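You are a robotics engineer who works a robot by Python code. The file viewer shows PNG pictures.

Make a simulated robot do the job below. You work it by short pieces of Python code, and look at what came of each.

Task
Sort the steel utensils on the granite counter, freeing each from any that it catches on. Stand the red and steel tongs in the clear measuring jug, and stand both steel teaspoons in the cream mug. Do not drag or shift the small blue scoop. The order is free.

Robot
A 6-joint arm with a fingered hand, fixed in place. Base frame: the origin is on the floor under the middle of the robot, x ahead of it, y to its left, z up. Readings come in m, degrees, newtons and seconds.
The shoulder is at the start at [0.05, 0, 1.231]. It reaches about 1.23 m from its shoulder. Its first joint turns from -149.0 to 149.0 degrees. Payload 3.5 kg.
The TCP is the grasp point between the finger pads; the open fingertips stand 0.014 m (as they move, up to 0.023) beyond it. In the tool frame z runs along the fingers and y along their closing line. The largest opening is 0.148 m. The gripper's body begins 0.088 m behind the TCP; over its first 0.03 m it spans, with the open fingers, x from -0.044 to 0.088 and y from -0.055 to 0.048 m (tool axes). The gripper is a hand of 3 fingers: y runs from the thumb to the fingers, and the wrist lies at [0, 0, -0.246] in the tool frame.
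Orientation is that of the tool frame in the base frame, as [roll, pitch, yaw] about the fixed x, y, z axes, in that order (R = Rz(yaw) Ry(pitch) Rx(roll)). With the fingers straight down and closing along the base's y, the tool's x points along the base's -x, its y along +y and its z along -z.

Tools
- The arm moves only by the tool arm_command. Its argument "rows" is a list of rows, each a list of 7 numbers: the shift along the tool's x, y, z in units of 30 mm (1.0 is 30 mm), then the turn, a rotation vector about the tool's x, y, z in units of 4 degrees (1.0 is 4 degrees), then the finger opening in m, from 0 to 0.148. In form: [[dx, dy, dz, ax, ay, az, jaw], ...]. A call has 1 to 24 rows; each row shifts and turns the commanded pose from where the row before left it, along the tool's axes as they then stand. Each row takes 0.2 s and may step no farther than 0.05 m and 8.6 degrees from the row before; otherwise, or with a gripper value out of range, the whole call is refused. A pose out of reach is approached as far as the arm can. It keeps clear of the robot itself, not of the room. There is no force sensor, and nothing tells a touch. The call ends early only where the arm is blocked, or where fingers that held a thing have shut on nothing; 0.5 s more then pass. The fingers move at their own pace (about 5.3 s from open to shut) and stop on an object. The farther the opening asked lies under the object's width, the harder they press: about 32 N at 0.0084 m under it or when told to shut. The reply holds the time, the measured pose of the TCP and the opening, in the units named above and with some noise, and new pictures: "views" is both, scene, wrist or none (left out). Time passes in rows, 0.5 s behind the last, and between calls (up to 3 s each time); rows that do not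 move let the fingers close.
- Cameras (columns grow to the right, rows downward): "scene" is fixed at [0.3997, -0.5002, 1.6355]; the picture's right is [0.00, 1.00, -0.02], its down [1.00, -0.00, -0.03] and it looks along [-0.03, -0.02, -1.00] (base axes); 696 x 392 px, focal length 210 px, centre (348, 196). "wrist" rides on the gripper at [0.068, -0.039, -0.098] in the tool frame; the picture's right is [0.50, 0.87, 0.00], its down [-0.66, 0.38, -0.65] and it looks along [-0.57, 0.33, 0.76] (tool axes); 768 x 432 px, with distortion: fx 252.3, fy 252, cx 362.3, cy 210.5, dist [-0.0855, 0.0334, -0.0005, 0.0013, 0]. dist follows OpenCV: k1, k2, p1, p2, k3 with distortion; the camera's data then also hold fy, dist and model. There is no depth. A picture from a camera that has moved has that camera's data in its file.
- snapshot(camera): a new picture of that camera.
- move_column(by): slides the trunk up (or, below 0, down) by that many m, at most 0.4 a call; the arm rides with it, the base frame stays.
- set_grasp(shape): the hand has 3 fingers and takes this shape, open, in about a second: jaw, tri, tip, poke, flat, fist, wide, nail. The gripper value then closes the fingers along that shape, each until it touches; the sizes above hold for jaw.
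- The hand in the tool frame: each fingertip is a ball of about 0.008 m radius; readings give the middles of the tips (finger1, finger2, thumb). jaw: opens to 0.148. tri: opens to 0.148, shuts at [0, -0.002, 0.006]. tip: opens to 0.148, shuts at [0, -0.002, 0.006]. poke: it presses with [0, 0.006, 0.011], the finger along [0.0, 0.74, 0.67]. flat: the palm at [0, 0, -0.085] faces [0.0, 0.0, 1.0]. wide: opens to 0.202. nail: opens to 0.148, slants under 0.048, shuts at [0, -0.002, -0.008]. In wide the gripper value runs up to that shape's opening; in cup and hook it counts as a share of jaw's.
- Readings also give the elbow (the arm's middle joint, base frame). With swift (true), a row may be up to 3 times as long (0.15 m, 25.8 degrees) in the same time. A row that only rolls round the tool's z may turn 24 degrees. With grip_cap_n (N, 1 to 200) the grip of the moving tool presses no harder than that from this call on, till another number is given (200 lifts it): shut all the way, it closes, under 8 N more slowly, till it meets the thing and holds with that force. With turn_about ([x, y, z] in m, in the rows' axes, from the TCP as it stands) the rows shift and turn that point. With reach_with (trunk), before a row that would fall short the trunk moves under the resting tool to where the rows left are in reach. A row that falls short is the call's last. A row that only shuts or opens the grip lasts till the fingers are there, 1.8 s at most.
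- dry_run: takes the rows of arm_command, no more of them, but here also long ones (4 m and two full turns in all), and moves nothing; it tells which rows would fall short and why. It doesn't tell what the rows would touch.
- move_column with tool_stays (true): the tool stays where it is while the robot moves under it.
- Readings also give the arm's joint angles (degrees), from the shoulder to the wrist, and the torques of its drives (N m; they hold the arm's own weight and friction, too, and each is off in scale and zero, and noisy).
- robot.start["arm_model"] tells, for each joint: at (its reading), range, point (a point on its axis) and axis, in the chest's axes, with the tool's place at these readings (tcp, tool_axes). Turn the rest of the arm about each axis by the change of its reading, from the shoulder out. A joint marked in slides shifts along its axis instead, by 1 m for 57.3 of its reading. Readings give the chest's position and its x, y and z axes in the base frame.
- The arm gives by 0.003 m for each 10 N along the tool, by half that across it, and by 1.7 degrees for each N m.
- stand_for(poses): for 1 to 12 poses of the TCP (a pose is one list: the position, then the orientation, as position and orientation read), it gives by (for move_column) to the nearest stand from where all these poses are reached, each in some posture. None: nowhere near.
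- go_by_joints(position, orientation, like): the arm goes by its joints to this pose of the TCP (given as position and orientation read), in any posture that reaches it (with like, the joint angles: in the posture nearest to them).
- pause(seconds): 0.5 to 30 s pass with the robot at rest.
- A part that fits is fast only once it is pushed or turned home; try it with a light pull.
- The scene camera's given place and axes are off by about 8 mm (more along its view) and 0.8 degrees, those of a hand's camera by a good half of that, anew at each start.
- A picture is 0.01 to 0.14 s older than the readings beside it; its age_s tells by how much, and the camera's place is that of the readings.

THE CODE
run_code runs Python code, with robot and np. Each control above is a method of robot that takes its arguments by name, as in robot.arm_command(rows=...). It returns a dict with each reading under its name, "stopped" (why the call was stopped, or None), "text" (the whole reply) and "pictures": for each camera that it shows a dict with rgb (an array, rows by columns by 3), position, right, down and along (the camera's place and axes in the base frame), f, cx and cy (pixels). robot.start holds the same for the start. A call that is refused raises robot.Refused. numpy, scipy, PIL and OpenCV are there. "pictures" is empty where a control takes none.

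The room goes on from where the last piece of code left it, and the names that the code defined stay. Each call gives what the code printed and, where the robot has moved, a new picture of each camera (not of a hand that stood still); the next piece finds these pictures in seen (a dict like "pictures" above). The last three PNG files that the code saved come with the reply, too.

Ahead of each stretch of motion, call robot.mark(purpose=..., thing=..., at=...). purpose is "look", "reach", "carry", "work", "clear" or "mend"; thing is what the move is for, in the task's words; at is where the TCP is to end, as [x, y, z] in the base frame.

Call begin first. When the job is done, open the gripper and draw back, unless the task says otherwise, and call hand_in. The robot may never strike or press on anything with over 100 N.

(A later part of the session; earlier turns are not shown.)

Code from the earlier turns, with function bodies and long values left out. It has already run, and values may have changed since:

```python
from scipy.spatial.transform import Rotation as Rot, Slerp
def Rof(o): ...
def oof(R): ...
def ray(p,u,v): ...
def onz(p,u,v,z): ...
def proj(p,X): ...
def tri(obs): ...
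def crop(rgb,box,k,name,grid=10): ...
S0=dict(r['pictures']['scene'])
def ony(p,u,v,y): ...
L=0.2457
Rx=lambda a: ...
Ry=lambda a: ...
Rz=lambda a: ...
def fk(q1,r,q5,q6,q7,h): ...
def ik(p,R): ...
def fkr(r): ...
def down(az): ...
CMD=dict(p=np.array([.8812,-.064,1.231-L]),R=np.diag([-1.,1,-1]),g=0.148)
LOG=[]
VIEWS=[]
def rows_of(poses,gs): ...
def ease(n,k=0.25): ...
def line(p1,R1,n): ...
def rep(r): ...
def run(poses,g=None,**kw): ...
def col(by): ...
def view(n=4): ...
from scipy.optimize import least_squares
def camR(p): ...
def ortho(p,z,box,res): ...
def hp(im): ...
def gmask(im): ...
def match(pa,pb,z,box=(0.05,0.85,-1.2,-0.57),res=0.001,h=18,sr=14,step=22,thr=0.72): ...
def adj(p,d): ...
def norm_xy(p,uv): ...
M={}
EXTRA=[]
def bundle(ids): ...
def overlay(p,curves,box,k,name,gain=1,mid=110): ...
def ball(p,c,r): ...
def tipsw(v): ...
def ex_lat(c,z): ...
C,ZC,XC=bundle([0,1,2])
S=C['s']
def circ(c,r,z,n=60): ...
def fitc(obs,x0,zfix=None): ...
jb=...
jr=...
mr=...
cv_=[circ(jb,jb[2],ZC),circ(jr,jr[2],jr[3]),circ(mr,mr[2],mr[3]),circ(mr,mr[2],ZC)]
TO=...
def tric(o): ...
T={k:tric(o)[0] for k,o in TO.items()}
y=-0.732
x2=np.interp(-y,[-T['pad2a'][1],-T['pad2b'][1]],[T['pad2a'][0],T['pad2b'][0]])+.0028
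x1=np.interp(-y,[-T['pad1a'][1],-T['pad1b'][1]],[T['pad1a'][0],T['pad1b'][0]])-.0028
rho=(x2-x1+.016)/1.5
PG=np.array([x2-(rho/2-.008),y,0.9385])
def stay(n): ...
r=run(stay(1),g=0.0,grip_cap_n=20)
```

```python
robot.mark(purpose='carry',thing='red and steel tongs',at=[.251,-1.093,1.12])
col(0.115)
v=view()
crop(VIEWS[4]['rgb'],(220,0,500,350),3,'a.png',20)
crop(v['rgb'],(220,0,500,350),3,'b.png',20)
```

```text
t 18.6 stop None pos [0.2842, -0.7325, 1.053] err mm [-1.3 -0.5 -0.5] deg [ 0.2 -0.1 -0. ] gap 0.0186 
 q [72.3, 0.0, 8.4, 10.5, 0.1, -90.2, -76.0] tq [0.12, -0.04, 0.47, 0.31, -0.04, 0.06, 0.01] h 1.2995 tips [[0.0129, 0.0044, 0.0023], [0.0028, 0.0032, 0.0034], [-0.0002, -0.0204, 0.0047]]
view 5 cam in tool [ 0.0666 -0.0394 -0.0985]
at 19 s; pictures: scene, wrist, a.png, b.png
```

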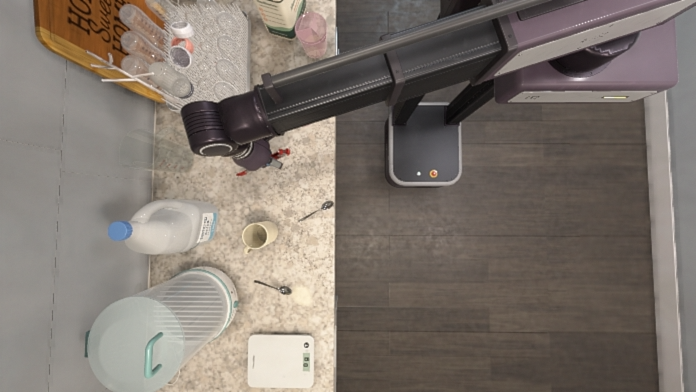

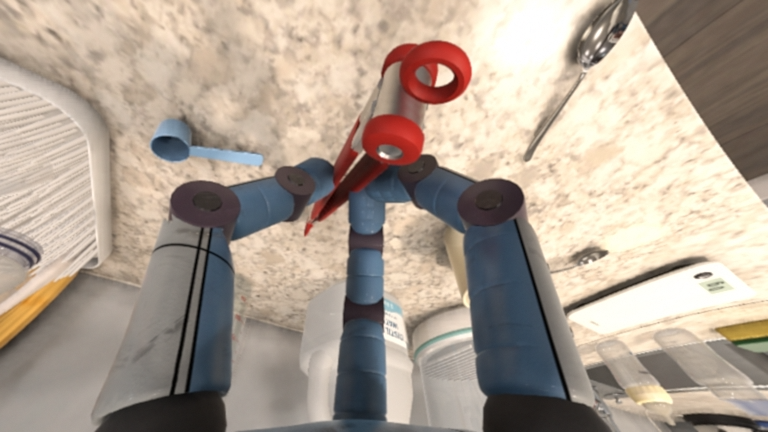

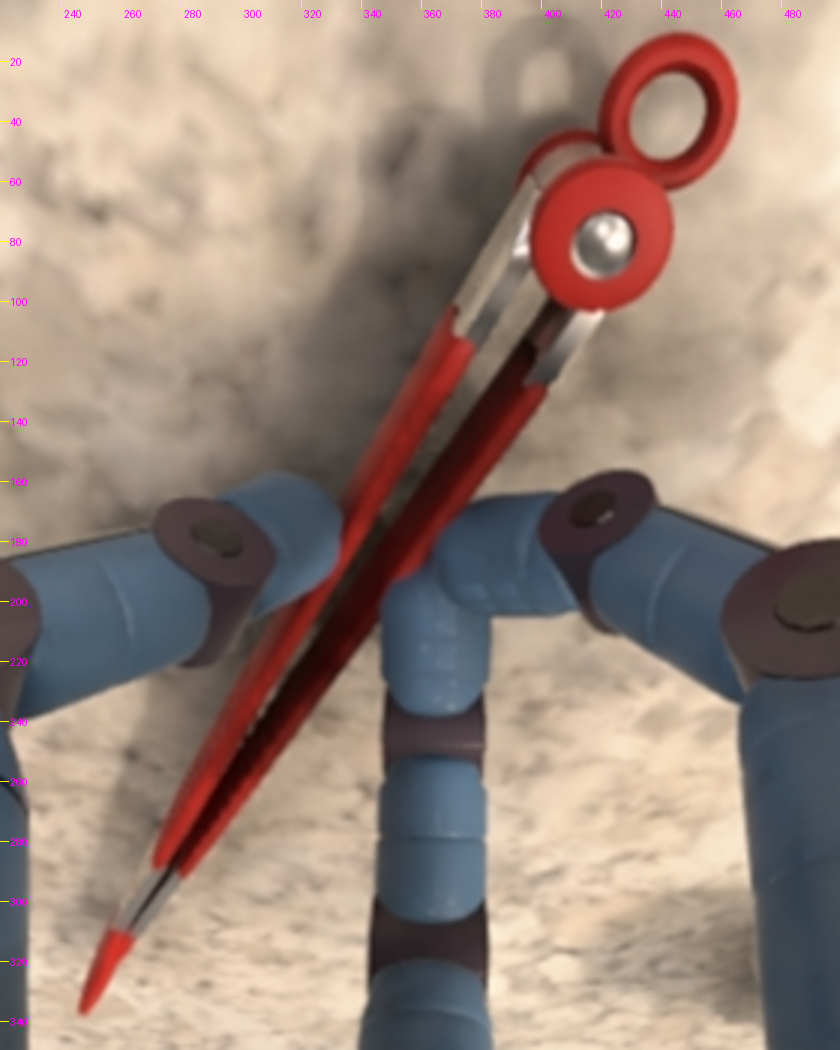

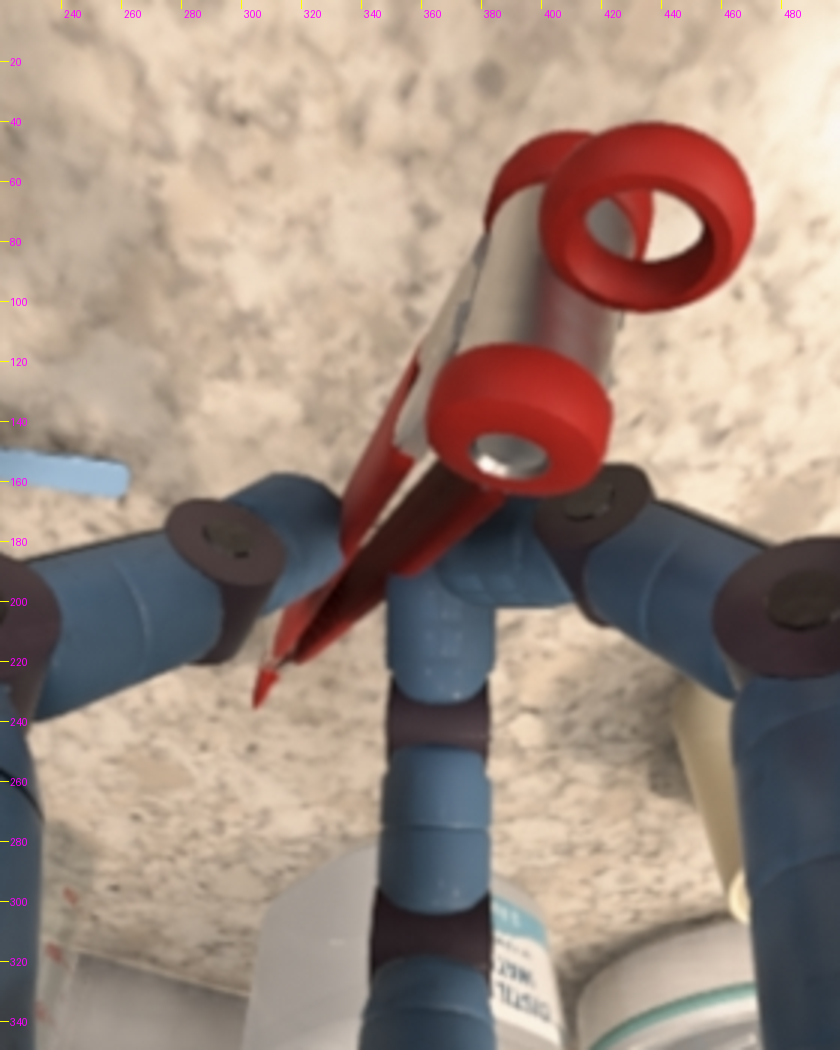

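```python
def wc(i):return adj(VIEWS[i],XC[6:12])
for i in (3,4,5):C[i]=wc(i)
for a,b in [('s',3),(2,3),(3,4),(2,4),('s',5),(2,5),(1,5),(4,5),(1,4)]:
    M[a,b]=match(C[a],C[b],ZC,sr=6);print(a,b,len(M[a,b]))
C,ZC,XC=bundle(list(range(6)));S=C['s']
crop(VIEWS[5]['scene'],(225,135,305,185),14,'a.png',5)
```

```text
s 3 97
2 3 80
3 4 144
2 4 64
s 5 191
2 5 124
1 5 98
4 5 108
1 4 82
rms 0.4112509785081085 z 0.9174490725315568 +- 0.004187238995525847
scene [ 0.006   0.0057 -0.006 ] [ 0.2947  0.5    -0.3285] [0.0013 0.0019 0.0039]
wrist [ 0.0022 -0.0007 -0.0016] [-0.1812  0.3079  0.2034] [0.0006 0.0025 0.0036]
views [0.7805 2.0573 1.2777 0.4228 0.2888 0.6937]
at 19 s; pictures: a.png
```

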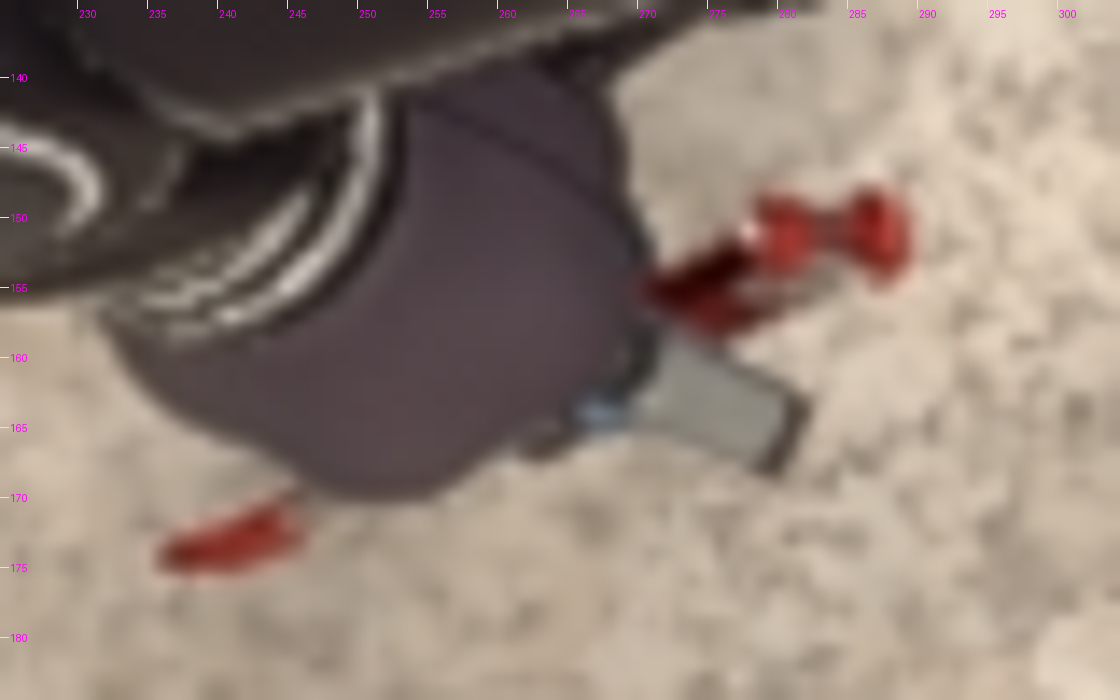

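```python
def intool(X,i):
    r=VIEWS[i]['r'];return Rof(r['orientation']).T@(X-np.array(r['position']))
a=tric([('s',235.7,174.2),(5,304.5,236)]);b=tric([('s',285.8,150.3),(5,434.5,73)]);c=tric([('s',278,151),(5,389,151.5)])
for x in(a,b,c):print(x,intool(x[0],5))
d=a[0]-b[0];print(np.linalg.norm(d),np.degrees(np.arcsin(d[2]/np.linalg.norm(d))),np.degrees(np.arctan2(d[1],d[0])))
print('wall',onz(S,154.3,120,ZC),onz(S,149,290,ZC))
print('gallon base',onz(S,217,210,ZC),onz(S,210,241,ZC),'cap',[onz(S,117.5,230.5,z) for z in (1.17,1.19,1.21)])
print('rack',onz(S,248,110,ZC+.03),onz(S,170,110,ZC+.03),'pink',onz(S,301,111,ZC+.02))
```

```text
(array([ 0.307 , -0.8795,  0.9503]), [array([-0., -0.]), array([ 0.1, -0. ])]) [-0.1485  0.0133  0.1022]
(array([ 0.2632, -0.6672,  1.0929]), [array([ 0.3, -0.1]), array([-0.9,  3.8])]) [ 0.0667 -0.0168 -0.0397]
(array([ 0.2657, -0.6874,  1.0942]), [array([0.3, 0. ]), array([-1.5,  2.3])]) [ 0.0463 -0.0155 -0.041 ]
0.25951473194452745 -33.336201198033336 -78.33500762612474
wall [ 0.1101 -1.1942  0.9174] [ 0.7031 -1.1873  0.9174]
gallon base [ 0.4275 -0.9598  0.9174] [ 0.5344 -0.981   0.9174] cap [array([ 0.4675, -1.0237,  1.17  ]), array([ 0.4649, -1.0012,  1.19  ]), array([ 0.4623, -0.9787,  1.21  ])]
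rack [ 0.0883 -0.8449  0.9474] [ 0.0878 -1.1124  0.9474] pink [ 0.0875 -0.6673  0.9374]
at 19 s; pictures: none, as the robot has not moved
```

```python
r=run(stay(1),g=0.0,grip_cap_n=28)
col(0.13)
v=view()
crop(v['rgb'],(220,0,500,350),3,'b.png',20)
crop(v['scene'],(190,100,310,190),9,'a.png',5)
```

```text
t 19.2 stop None pos [0.2841, -0.7326, 1.0525] err mm [-1.4 -0.6 -1. ] deg [ 0.2 -0.1 -0. ] gap 0.0186 
 q [72.3, 0.0, 8.4, 10.5, 0.1, -90.2, -75.9] tq [-0.38, -0.02, 0.01, -0.13, -0.04, 0.03, 0.01] h 1.299 tips [[0.0131, 0.0043, 0.0005], [0.0045, 0.0041, 0.0034], [-0.0006, -0.0188, 0.0049]]
t 21.1 stop None pos [0.2855, -0.7309, 1.1846] err mm [0.  1.1 1.1] deg [0.2 0.  0. ] gap 0.0187 
 q [72.2, 0.0, 8.3, 10.5, 0.1, -90.2, -75.9] tq [-0.3, -0.01, -0.06, -0.08, -0.03, 0.06, 0.0] h 1.4282 tips [[0.0132, 0.0033, 0.0007], [0.0045, 0.0041, 0.0034], [-0.0006, -0.0188, 0.0049]]
view 6 cam in tool [ 0.0668 -0.0409 -0.0984]
at 21 s; pictures: scene, wrist, b.png, a.png
```

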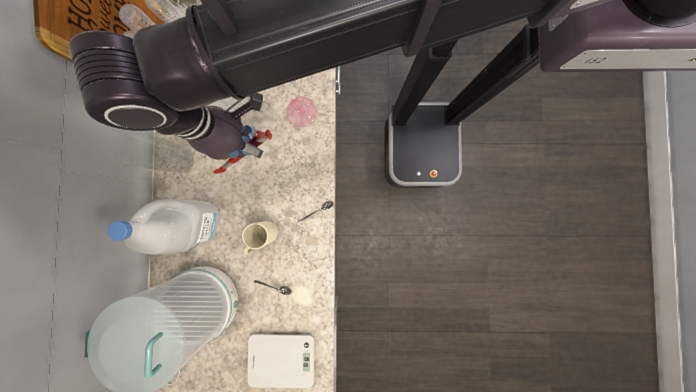

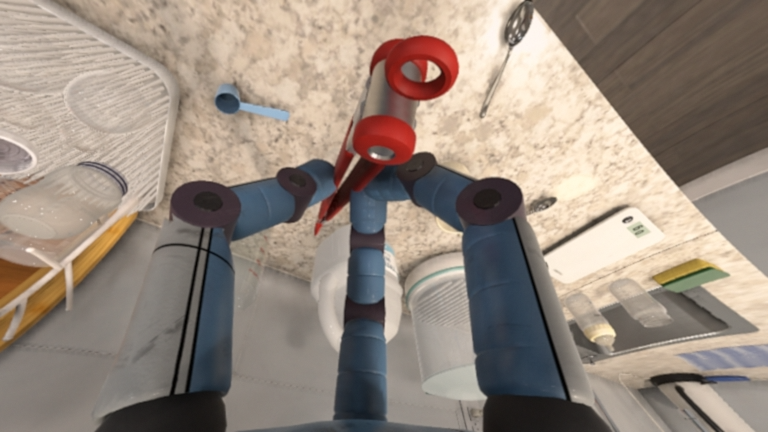

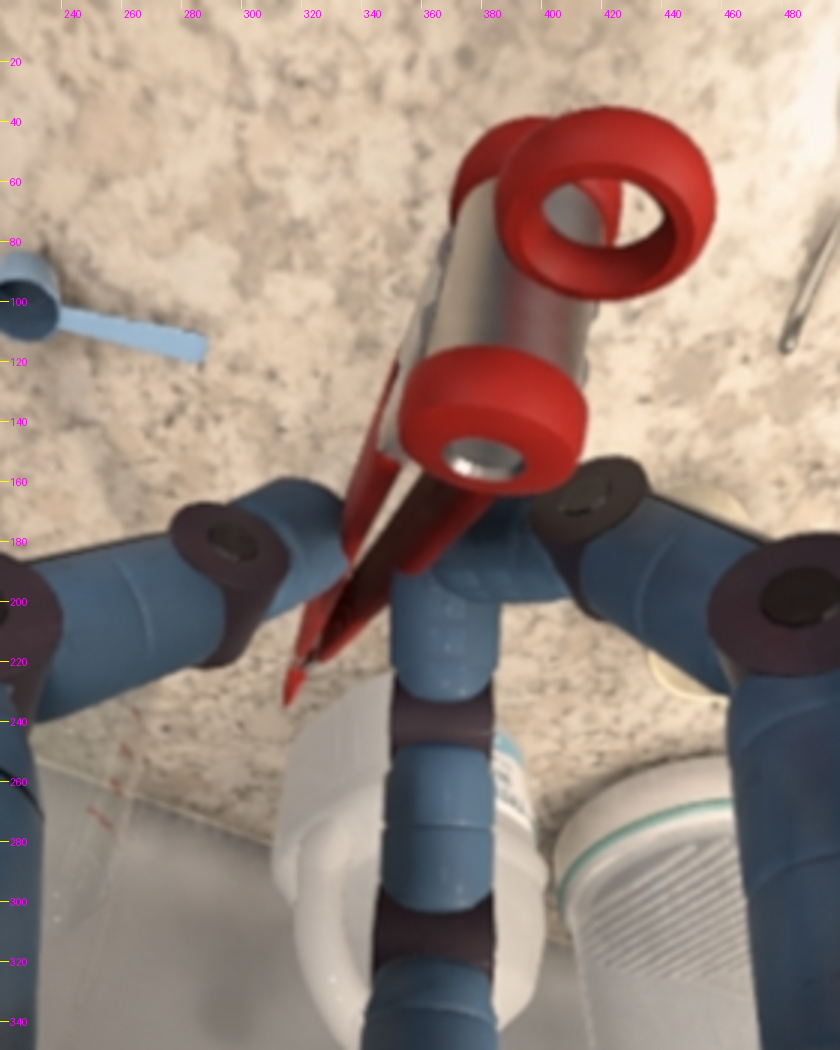

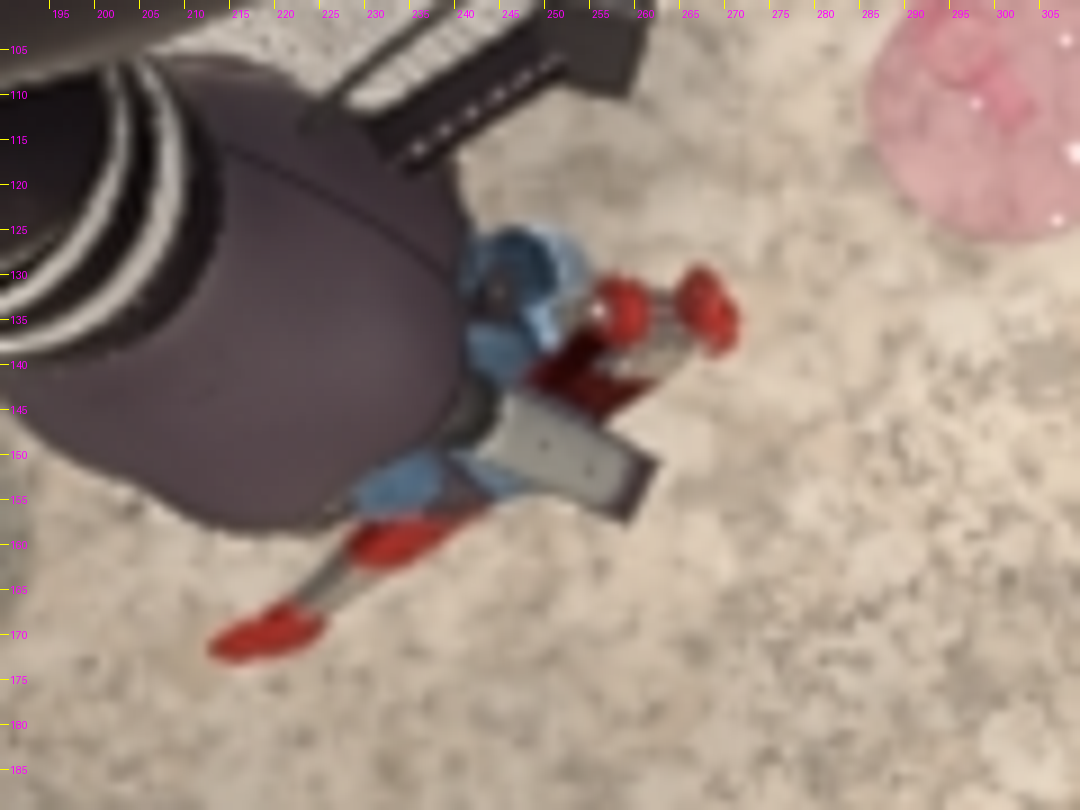

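```python
C[6]=wc(6)
for a,b in [('s',6),(5,6),(1,6)]:
    M[a,b]=match(C[a],C[b],ZC,sr=6);print(a,b,len(M[a,b]))
C,ZC,XC=bundle(list(range(7)));S=C['s']
# tongs model: x toward tips, z = pin (rivet side)
MOD=dict(ring=[-.013,0,0],rivet=[0,0,.0118],tip=[.2565,0,.006])
def fit_tongs(i,obs,x0):
    r=VIEWS[i]['r'];Rt=Rof(r['orientation']);pt=np.array(r['position'])
    def res(x):
        R=Rot.from_rotvec(x[3:]).as_matrix()
        return np.concatenate([(proj(C[c],pt+Rt@(x[:3]+R@MOD[k]))[0]-[u,v])/(0.5 if c=='s' else (1 if k=='tip' else 2.5)) for k,c,u,v in obs])
    s_=least_squares(res,x0);print(s_.fun.round(1));return s_.x
a0=np.array([-.81,.17,.56]);n0=np.array([-.56,0,-.81]);F0=np.stack([a0,np.cross(n0,a0),n0],1)
xt=fit_tongs(6,[('ring',6,420.5,68),('rivet',6,381,152),('tip',6,314.5,235.5),('ring','s',268,134),('rivet','s',256.2,134.2),('tip','s',212.7,171.7)],np.r_[.055,-.016,-.033,Rot.from_matrix(F0).as_rotvec()])
FT=Rot.from_rotvec(xt[3:]).as_matrix();TIP=xt[:3]+FT@[.259,0,0];print(xt[:3],FT,TIP)
def fitjug():
    ob=[('s',193,158),('s',191,166),('s',187,171),(2,208,269),(2,220,263),(2,240,266),(2,255,271.5),(2,265,281)]
    orr=[('s',119,150),('s',122,139),('s',130,131),('s',140,128),('s',150,130),(2,217,366),(2,232,370),(2,244,375),(2,222,390)]
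    def res(x):
        return [np.hypot(*(onz(C[k],u,v,ZC+.002)[:2]-x[:2]))-x[2] for k,u,v in ob]+[np.hypot(*(onz(C[k],u,v,x[4])[:2]-x[:2]))-x[3] for k,u,v in orr]
    s_=least_squares(res,[.25,-1.09,.045,.06,1.06]);print(s_.x,(s_.fun*1e3).round(1));return s_.x
JUG=fitjug()
def jugpose(psi,lam,off,FT,TIP,ztip):
    u=Rz(psi)[:,0];ez=np.array([0,0,1.]);l=np.radians(lam)
    a=-np.cos(l)*ez-np.sin(l)*u;n=-np.cos(l)*u+np.sin(l)*ez
    R=np.stack([a,np.cross(n,a),n],1)@FT.T
    return np.r_[JUG[:2],ztip]+off*u-R@TIP,R
for psi in(-90,-80,-70,-60,-50):
    p,R=jugpose(psi,10,.009,FT,TIP,ZC+.007);print(psi,p,R[:,2],ik(p,R))
```

```text
s 6 168
5 6 168
1 6 77
rms 0.42132151363067094 z 0.9157066234812886 +- 0.004019012993733264
scene [ 0.0054  0.0066 -0.0074] [ 0.2695  0.4952 -0.3122] [0.0012 0.0016 0.0039]
wrist [ 0.0022 -0.0004  0.    ] [-0.1856  0.2894  0.2217] [0.0006 0.0025 0.0033]
views [0.819  1.8106 1.6769 0.906  0.7138 1.3379 2.4308]
[ 0.1  2.7  1.6 -3.  -0.3 -1.5 -3.2 -2.4  2.8 -0.5 -1.6  1.1]
[ 0.0532 -0.0181 -0.0283] [[-0.7936  0.1153 -0.5974]
 [ 0.1661  0.9856 -0.0304]
 [ 0.5853 -0.1233 -0.8014]] [-0.1523  0.0249  0.1233]
[ 0.2522 -1.097   0.0461  0.0602  1.0612] [-0.7 -1.   1.6  3.6  2.1 -3.5 -1.8 -0.3 -1.9 -1.9 -1.4 -0.4  1.1 -0.7
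  0.8  2.1  2.4]
-90 [ 0.2439 -1.1318  1.1184] [ 0.1233 -0.6876 -0.7156] [ 80.3542   0.9767   0.5095 -45.6912 103.2555   1.2942]
-80 [ 0.2501 -1.1327  1.1184] [ 0.2408 -0.6557 -0.7156] [ 81.746    0.9817  11.3944 -46.8817  87.5566   1.2942]
-70 [ 0.2563 -1.1325  1.1184] [ 0.351  -0.6039 -0.7156] [ 83.0423   0.9914  21.0436 -50.0576  73.0522   1.2942]
-60 [ 0.2625 -1.1312  1.1184] [ 0.4506 -0.5338 -0.7156] [ 84.1908   1.0052  28.853  -54.7832  60.2911   1.2942]
-50 [ 0.2682 -1.1289  1.1184] [ 0.5364 -0.4475 -0.7156] [ 85.1509   1.0226  34.7658 -60.5806  49.2698   1.2942]
at 21 s; pictures: none, as the robot has not moved
```

```python
def swing(p1,R1,n,yaw_hint,tilt_pow=1.,pos_pow=1.):
    Ra=CMD['R'];Wa=CMD['p']-L*Ra[:,2];Wb=p1-L*R1[:,2];Wb[2]=Wa[2]
    q=Rot.from_matrix(R1@Ra.T).as_quat();th=np.degrees(2*np.arctan2(q[2],q[3]));th+=360*np.round((yaw_hint-th)/360)
    tv=Rot.from_matrix(Rz(-th)@R1@Ra.T).as_rotvec();out=[]
    for t in ease(n):
        R=Rz(th*t)@Rot.from_rotvec(tv*t**tilt_pow).as_matrix()@Ra
        out.append((Wa+(Wb-Wa)*t**pos_pow+L*R[:,2],R))
    return out
def check(poses,pt,every=2):
    rows=np.array(rows_of(poses,[0]*len(poses)))
    print('max step',np.linalg.norm(rows[:,:3],axis=1).max()*.03,np.linalg.norm(rows[:,3:6],axis=1).max()*4)
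    for p,R in poses[every-1::every]:print(p.round(3),(p+R@pt).round(3),ik(p,R).round(2))
    if len(rows)<=24:print(robot.dry_run(rows=rows.tolist())['text'])
PJ,RJ=jugpose(-73,9,.008,FT,TIP,ZC+.007)
path=swing(PJ,RJ,24,-160)
check(path,TIP)
```

```text
max step 0.040551574932950085 9.791729294178728
[ 0.283 -0.733  1.184] [ 0.308 -0.883  1.058] [ 72.41   0.77   0.05 -90.84 -72.86   1.43]
[ 0.276 -0.736  1.184] [ 0.276 -0.882  1.052] [ 73.14   0.78   0.71 -93.28 -64.1    1.43]
[ 0.273 -0.74   1.186] [ 0.235 -0.872  1.043] [ 74.31   0.8    3.41 -96.74 -49.32   1.43]
[ 0.281 -0.753  1.189] [ 0.209 -0.853  1.036] [ 75.64   0.82   8.87 -98.96 -31.23   1.43]
[ 0.298 -0.777  1.195] [ 0.208 -0.84   1.031] [ 76.9    0.85  15.66 -98.17 -13.13   1.43]
[ 0.317 -0.817  1.202] [ 0.225 -0.841  1.029] [ 78.1    0.87  22.32 -93.93   4.25   1.43]
[ 0.331 -0.873  1.212] [ 0.252 -0.865  1.031] [ 79.23   0.89  27.48 -86.51  20.42   1.43]
[ 0.333 -0.942  1.222] [ 0.275 -0.913  1.036] [ 80.3    0.92  30.12 -76.6   35.51   1.43]
[ 0.316 -1.018  1.235] [ 0.285 -0.982  1.043] [ 81.31   0.94  29.4  -65.17  50.43   1.43]
[ 0.287 -1.082  1.246] [ 0.276 -1.049  1.052] [ 82.12   0.96  25.29 -55.36  64.     1.43]
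[ 0.262 -1.117  1.254] [ 0.261 -1.091  1.058] [ 82.59   0.98  20.77 -49.76  73.32   1.43]
[ 0.253 -1.128  1.256] [ 0.255 -1.105  1.06 ] [ 82.74   0.98  18.84 -48.01  76.72   1.43]
every row is in reach
fingertips at the last pose, as now bent (base frame): [[0.251, -1.139, 1.265], [0.25, -1.134, 1.256], [0.272, -1.125, 1.256]]
at 21 s; pictures: scene, wrist
```

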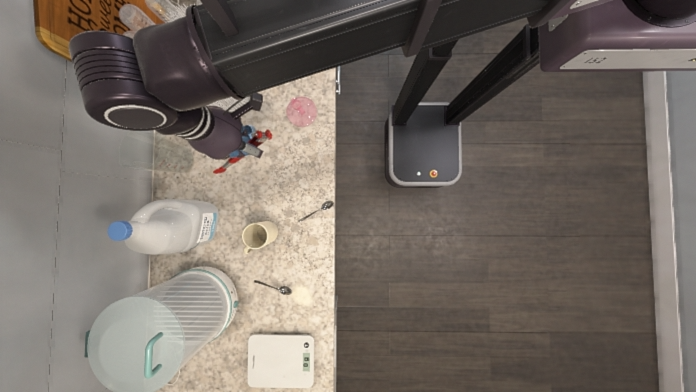

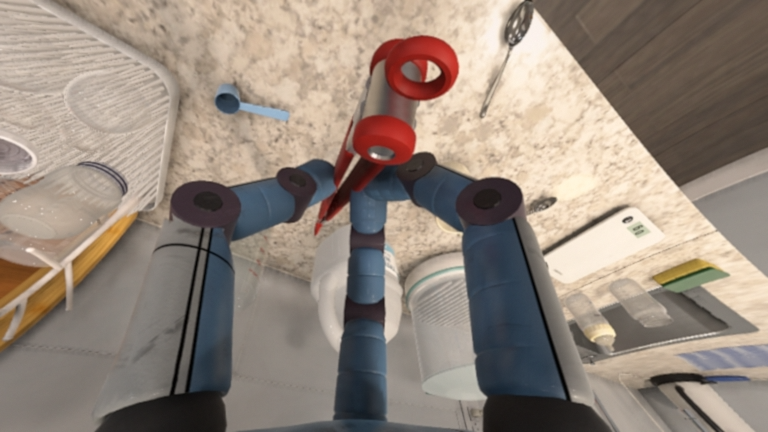

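```python
PA,RA=jugpose(-73,-4,.0,FT,TIP,ZC+.007)
def swing2(p1,R1,n,yaw_hint,fy=lambda t:t,ft=lambda t:t,fp=lambda t:t,k=.2):
    Ra=CMD['R'];Wa=CMD['p']-L*Ra[:,2];Wb=p1-L*R1[:,2];Wb[2]=Wa[2]
    q=Rot.from_matrix(R1@Ra.T).as_quat();th=np.degrees(2*np.arctan2(q[2],q[3]));th+=360*np.round((yaw_hint-th)/360)
    tv=Rot.from_matrix(Rz(-th)@R1@Ra.T).as_rotvec();out=[]
    for t in ease(n,k):
        t=min(t,1.);R=Rz(th*fy(t))@Rot.from_rotvec(tv*ft(t)).as_matrix()@Ra
        out.append((Wa+(Wb-Wa)*fp(t)+L*R[:,2],R))
    return out
path=swing2(PA,RA,32,-160,fy=lambda t:1-(1-t)**1.25,ft=lambda t:t*t*(3-2*t),fp=lambda t:t**1.8)
check(path,TIP)
```

```text
max step 0.03234942095606276 8.12521146399909
[ 0.285 -0.732  1.184] [ 0.313 -0.884  1.06 ] [ 72.17   0.77   0.   -90.03 -73.19   1.43]
[ 0.285 -0.731  1.184] [ 0.292 -0.884  1.059] [ 72.23   0.77   0.09 -90.39 -65.56   1.43]
[ 0.284 -0.727  1.184] [ 0.258 -0.874  1.055] [ 72.42   0.77   0.85 -91.75 -53.1    1.43]
[ 0.288 -0.719  1.185] [ 0.226 -0.846  1.047] [ 72.82   0.77   3.55 -94.04 -37.52   1.43]
[ 0.3   -0.713  1.187] [ 0.214 -0.81   1.039] [ 73.38   0.78   8.45 -95.62 -22.29   1.43]
[ 0.32  -0.716  1.193] [ 0.224 -0.778  1.032] [ 74.08   0.79  15.03 -95.23  -7.63   1.43]
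[ 0.344 -0.732  1.202] [ 0.252 -0.762  1.029] [ 74.9    0.79  22.22 -92.13   5.91   1.43]
[ 0.365 -0.764  1.214] [ 0.29  -0.767  1.032] [ 75.84   0.8   28.85 -86.31  17.76   1.43]
[ 0.377 -0.808  1.23 ] [ 0.325 -0.797  1.04 ] [ 76.87   0.81  34.11 -78.35  27.7    1.43]
[ 0.376 -0.862  1.247] [ 0.349 -0.847  1.052] [ 78.     0.82  37.58 -69.1   35.97   1.43]
[ 0.361 -0.92   1.265] [ 0.354 -0.91   1.068] [ 79.2    0.84  39.02 -59.47  43.18   1.43]
[ 0.333 -0.975  1.28 ] [ 0.339 -0.975  1.083] [ 80.46   0.85  38.2  -50.37  50.13   1.43]
[ 0.294 -1.025  1.292] [ 0.308 -1.035  1.096] [ 81.77   0.87  34.87 -42.71  57.63   1.43]
[ 0.262 -1.057  1.298] [ 0.277 -1.074  1.102] [ 82.83   0.88  30.74 -38.4   63.91   1.43]
[ 0.243 -1.073  1.299] [ 0.258 -1.092  1.103] [ 83.47   0.89  28.21 -36.84  67.26   1.43]
[ 0.238 -1.078  1.299] [ 0.252 -1.097  1.103] [ 83.68   0.89  27.68 -36.6   67.94   1.43]
at 21 s; pictures: none, as the robot has not moved
```

```python
path=swing2(PA,RA,24,-160,fy=lambda t:1-(1-t)**1.25,ft=lambda t:t*t*(3-2*t),fp=lambda t:t**1.6)
robot.mark(purpose='carry',thing='red and steel tongs',at=PJ.round(3).tolist())
r=run(path,swift=True)
v=view()
crop(v['rgb'],(220,0,500,350),3,'b.png',20)
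crop(v['scene'],(0,70,240,200),5,'a.png',10)
```

```text
t 24.1 stop stopped in row 13: the held thing left the tool; the commanded pose is now the measured one pos [0.3637, -0.7839, 1.2188] err mm [125.9 294.2 -80.7] deg [14.7 24.3 65.4] gap 0.0008 
 q [76.7, 0.0, 9.6, 11.6, 30.7, -84.3, 20.7] tq [0.57, -0.03, -0.25, -0.24, 0.61, 0.15, 0.03] h 1.4294 tips [[0.0102, 0.0052, 0.0058], [-0.0033, 0.0033, 0.0061], [-0.0002, -0.0108, 0.0061]]
view 7 cam in tool [-0.134  -0.2392 -0.2172]
at 25 s; pictures: scene, wrist, b.png, a.png
```

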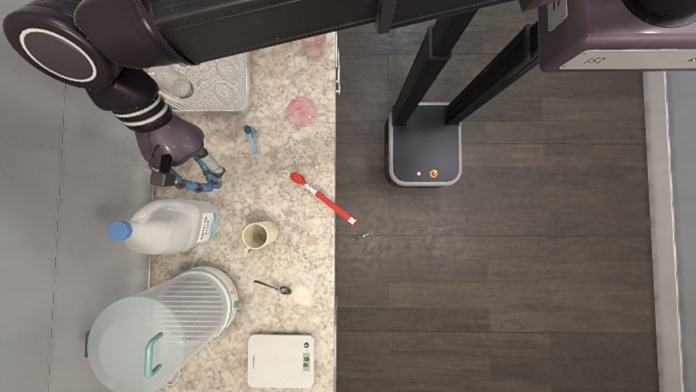

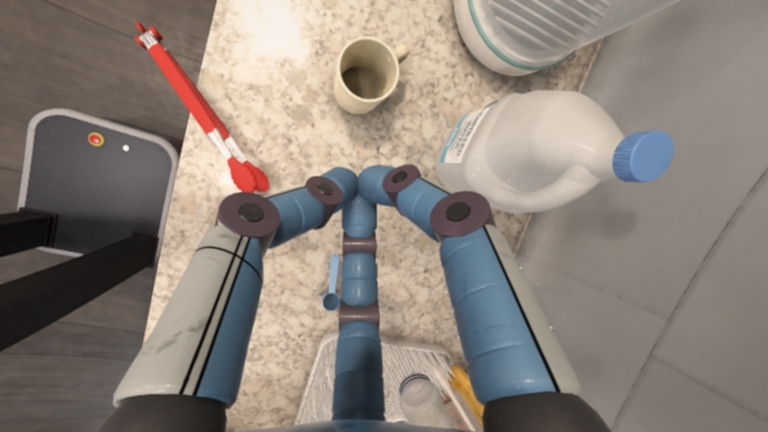

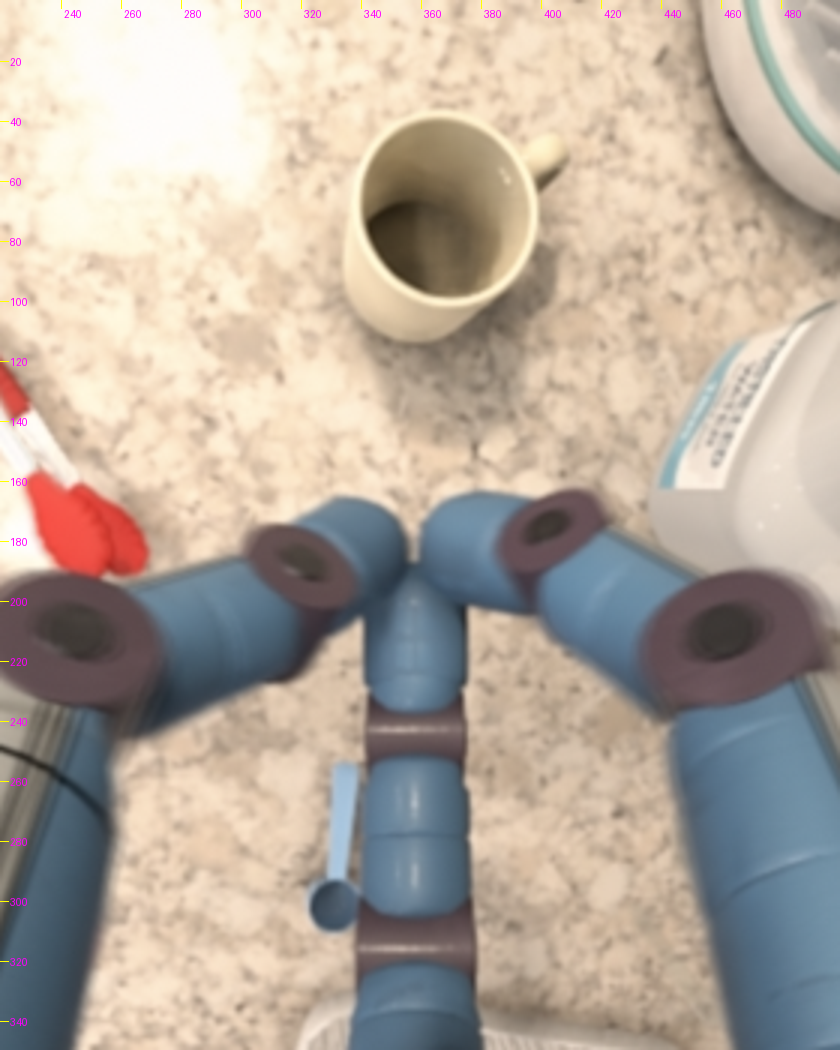

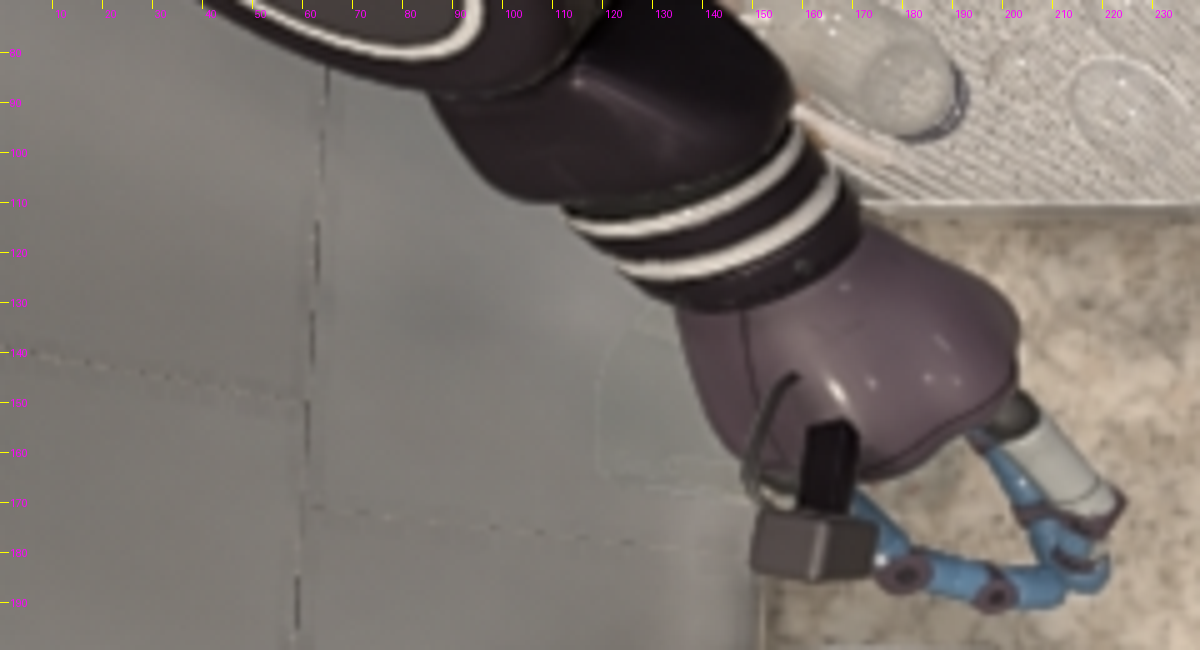

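```python
r=LOG[-1];print(r['text'])
CMD.update(p=np.array(r['position']),R=Rof(r['orientation']),g=0.0)
v=view(6)
crop(v['scene'],(275,155,395,255),10,'a.png',10)
crop(v['rgb'],(90,0,300,210),5,'b.png',10)
crop((v['scene']-70)*3+90,(340,220,385,252),24,'c.png',5)
print(onz(S,362,236,0))
```

```text
t: 24.1
position: [0.3637, -0.7839, 1.2188]
orientation: [-173.4, -30.6, -10.8]
finger_gap: 0.0008
shape: jaw
fingertips: [[0.0102, 0.0052, 0.0058], [-0.0033, 0.0033, 0.0061], [-0.0002, -0.0108, 0.0061]]
joint angles: [76.7, 0.0, 9.6, 11.6, 30.7, -84.3, 20.7]
joint torques: [0.57, -0.03, -0.25, -0.24, 0.61, 0.15, 0.03]
elbow: [0.2158, -0.6922, 1.4272]
joints allow a turn about the tool's z of: [150.0, -190.0]
trunk travel left (down, up): [-0.944, 0.026]
chest position: [0.0009, 0.0009, 1.4294]
chest axes: [[1.0, 0.0, 0.0], [0.0, 1.0, 0.0001], [0.0, -0.0001, 1.0]]
stopped in row 13: the held thing left the tool; the commanded pose is now the measured one
view 8 cam in tool [ 0.0678 -0.0386 -0.0983]
[ 0.6515 -0.4104  0.    ]
at 25 s; pictures: a.png, b.png, c.png
```

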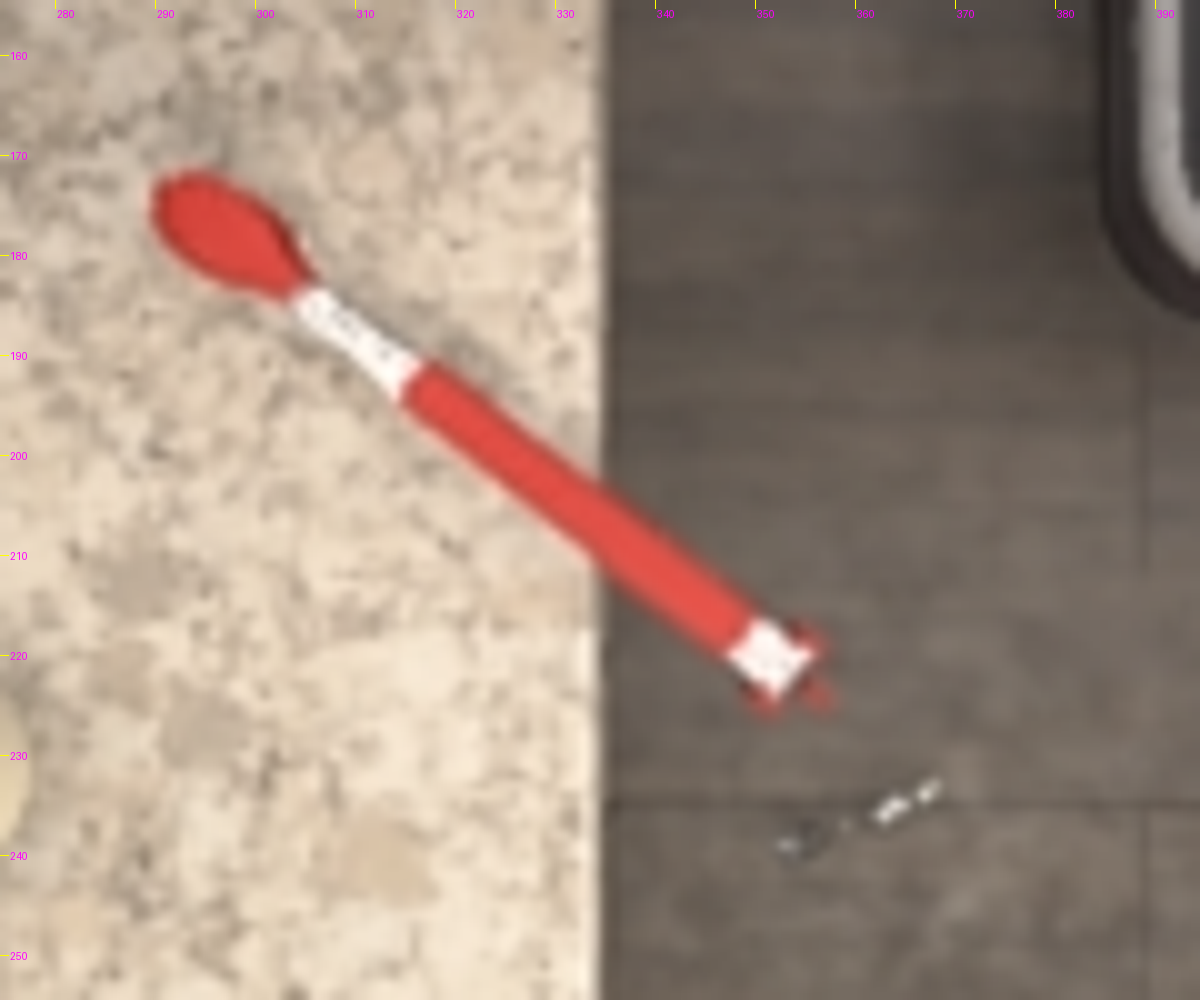

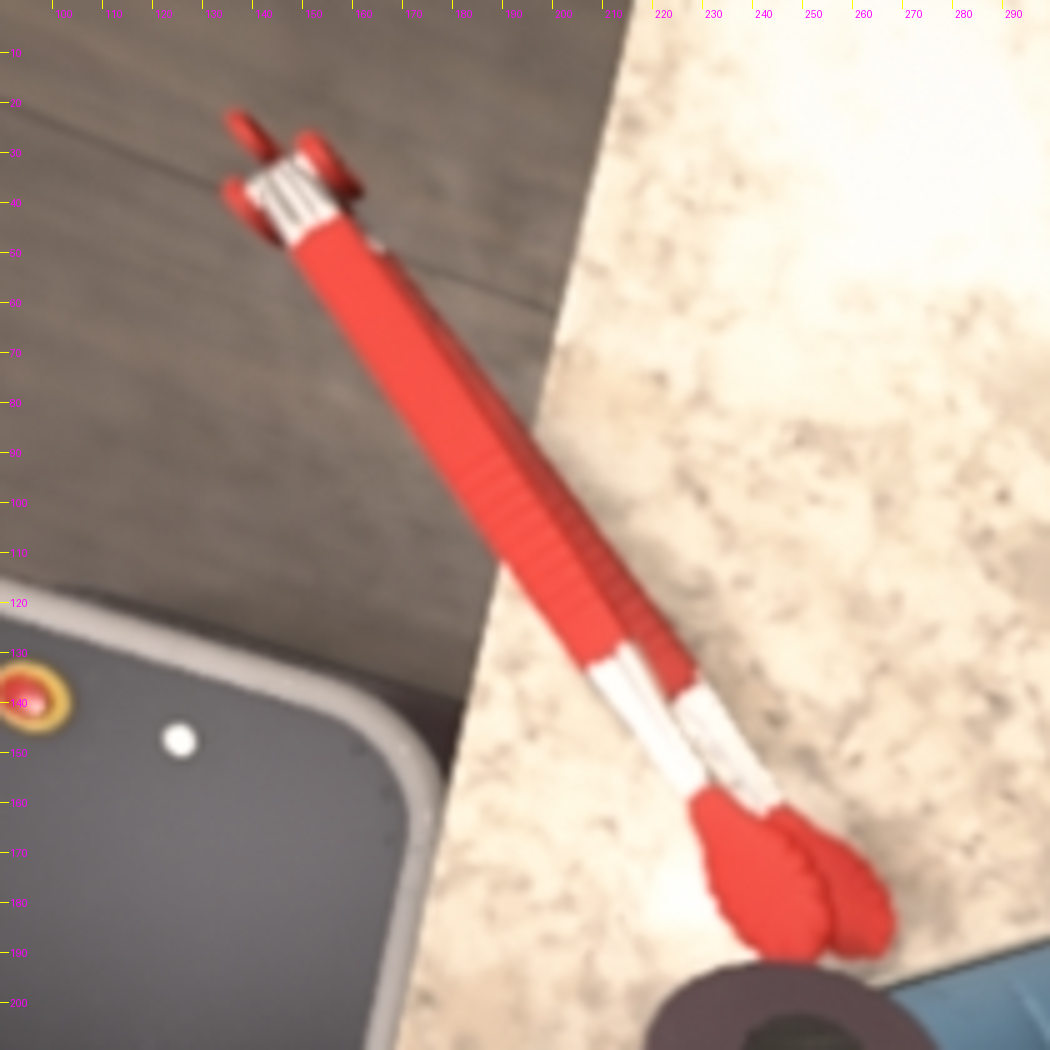

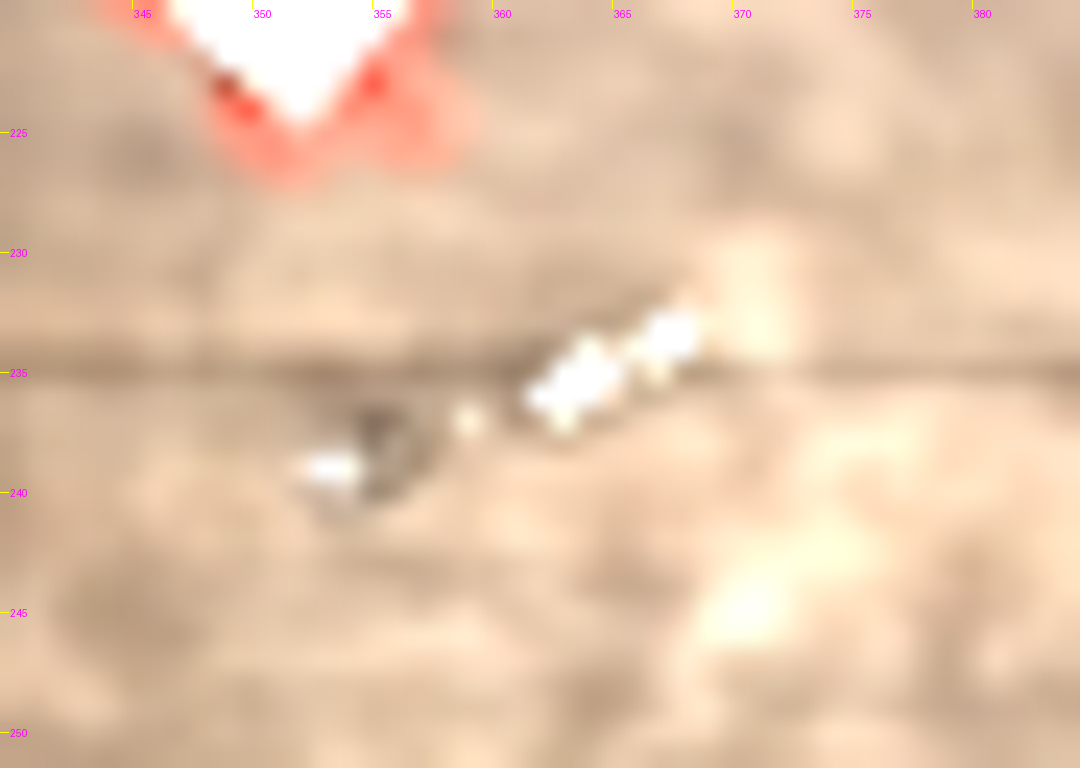

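```python
C[8]=wc(8)
for a,b in [('s',8),(5,8),(1,8),(2,8),(6,8),(0,8)]:
    M[a,b]=match(C[a],C[b],ZC,sr=6);print(a,b,len(M[a,b]))
IDS=[0,1,2,3,4,5,6,8]
C,ZC,XC=bundle(IDS);S=C['s']
for z in (0.3,0.245,0.24,0.235,0.1,0.015):print(z,robot.stand_for(poses=[[.655,-.425,z,180,0,112]])['text'])
T={k:tric(o)[0] for k,o in TO.items()};print(T)
TO2=dict(ringend=[('s',357.7,225.5),(8,135.5,21.5)],upadA=[('s',348.8,218.3),(8,153.5,45)],upadB=[('s',316,192.8),(8,211,131.5)],ublade=[('s',305.3,184),(8,230,158)],utip=[('s',290.7,173),(8,251.5,191.5)],discL=[('s',355.2,218.3),(8,136.5,38.5)],discR=[('s',350.7,224.8),(8,153,28.5)])
T2={}
for k,o in TO2.items():T2[k],e=tric(o);print(k,T2[k],e)
print('lower tip',onz(C[8],265.5,190.5,ZC+.004),'lower padB corner',onz(C[8],229.5,135,ZC+.004))
print('edge',onz(C[8],216,0,ZC),onz(C[8],171,205,ZC),onz(S,334.7,200,ZC))
print('pad width',np.linalg.norm(onz(C[8],148.3,49,.937)-onz(C[8],159,42,.937)),np.linalg.norm(onz(C[8],207,133.5,.965)-onz(C[8],216.5,128,.965)))
crop(VIEWS[3]['rgb'],(340,30,500,190),7,'a.png',10)
d=np.abs(VIEWS[8]['scene']-S0['rgb']);crop(d*4,(130,0,350,392),3,'b.png',50)
```

```text
s 8 142
5 8 65
1 8 56
2 8 68
6 8 53
0 8 9
rms 0.4254004549031421 z 0.9153796521126407 +- 0.003425189797072726
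scene [ 0.0037  0.0069 -0.0105] [ 0.1532  0.5341 -0.2857] [0.0008 0.0012 0.0029]
wrist [0.002  0.0015 0.0011] [-0.1923  0.2962  0.267 ] [0.0004 0.0014 0.003 ]
views [0.7686 1.6102 1.7216 1.0815 0.9892 1.2417 2.19   1.3611]
0.3 by: None
0.245 by: None
0.24 by: None
0.235 by: None
0.1 by: None
0.015 by: None
{'rivet': array([ 0.2833, -0.6777,  0.9431]), 'ring': array([ 0.2836, -0.6647,  0.9312]), 'tip2': array([ 0.304 , -0.9345,  0.9397]), 'tip1': array([ 0.2383, -0.9334,  0.9379]), 'pad1a': array([ 0.2736, -0.6962,  0.939 ]), 'pad2a': array([ 0.2907, -0.6968,  0.937 ]), 'pad1b': array([ 0.2515, -0.8366,  0.9393]), 'pad2b': array([ 0.3003, -0.8391,  0.9381])}
ringend [ 0.4802 -0.4735  0.9239] [array([ 0. , -0.1]), array([ 0.1, -0.3])]
upadA [ 0.4566 -0.5042  0.9338] [array([-0.1,  0.3]), array([-0.3,  0.7])]
upadB [ 0.3705 -0.6113  0.9604] [array([ 0. , -0.2]), array([ 0.2, -0.5])]
ublade [ 0.3429 -0.6456  0.966 ] [array([ 0., -0.]), array([ 0., -0.])]
utip [ 0.3096 -0.6885  0.9845] [array([-0. , -0.1]), array([ 0. , -0.2])]
discL [ 0.4568 -0.4826  0.9316] [array([-0.1,  0.3]), array([-0.3,  0.8])]
discR [ 0.4782 -0.4976  0.9296] [array([-0. ,  0.1]), array([-0.1,  0.3])]
lower tip [ 0.3054 -0.6958  0.9194] lower padB corner [ 0.3726 -0.6222  0.9194]
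edge [ 0.5507 -0.557   0.9154] [ 0.2398 -0.5604  0.9154] [ 0.3937 -0.5535  0.9154]
pad width 0.01716579153343386 0.014872294793501278
at 25 s; pictures: scene, wrist, a.png, b.png
```

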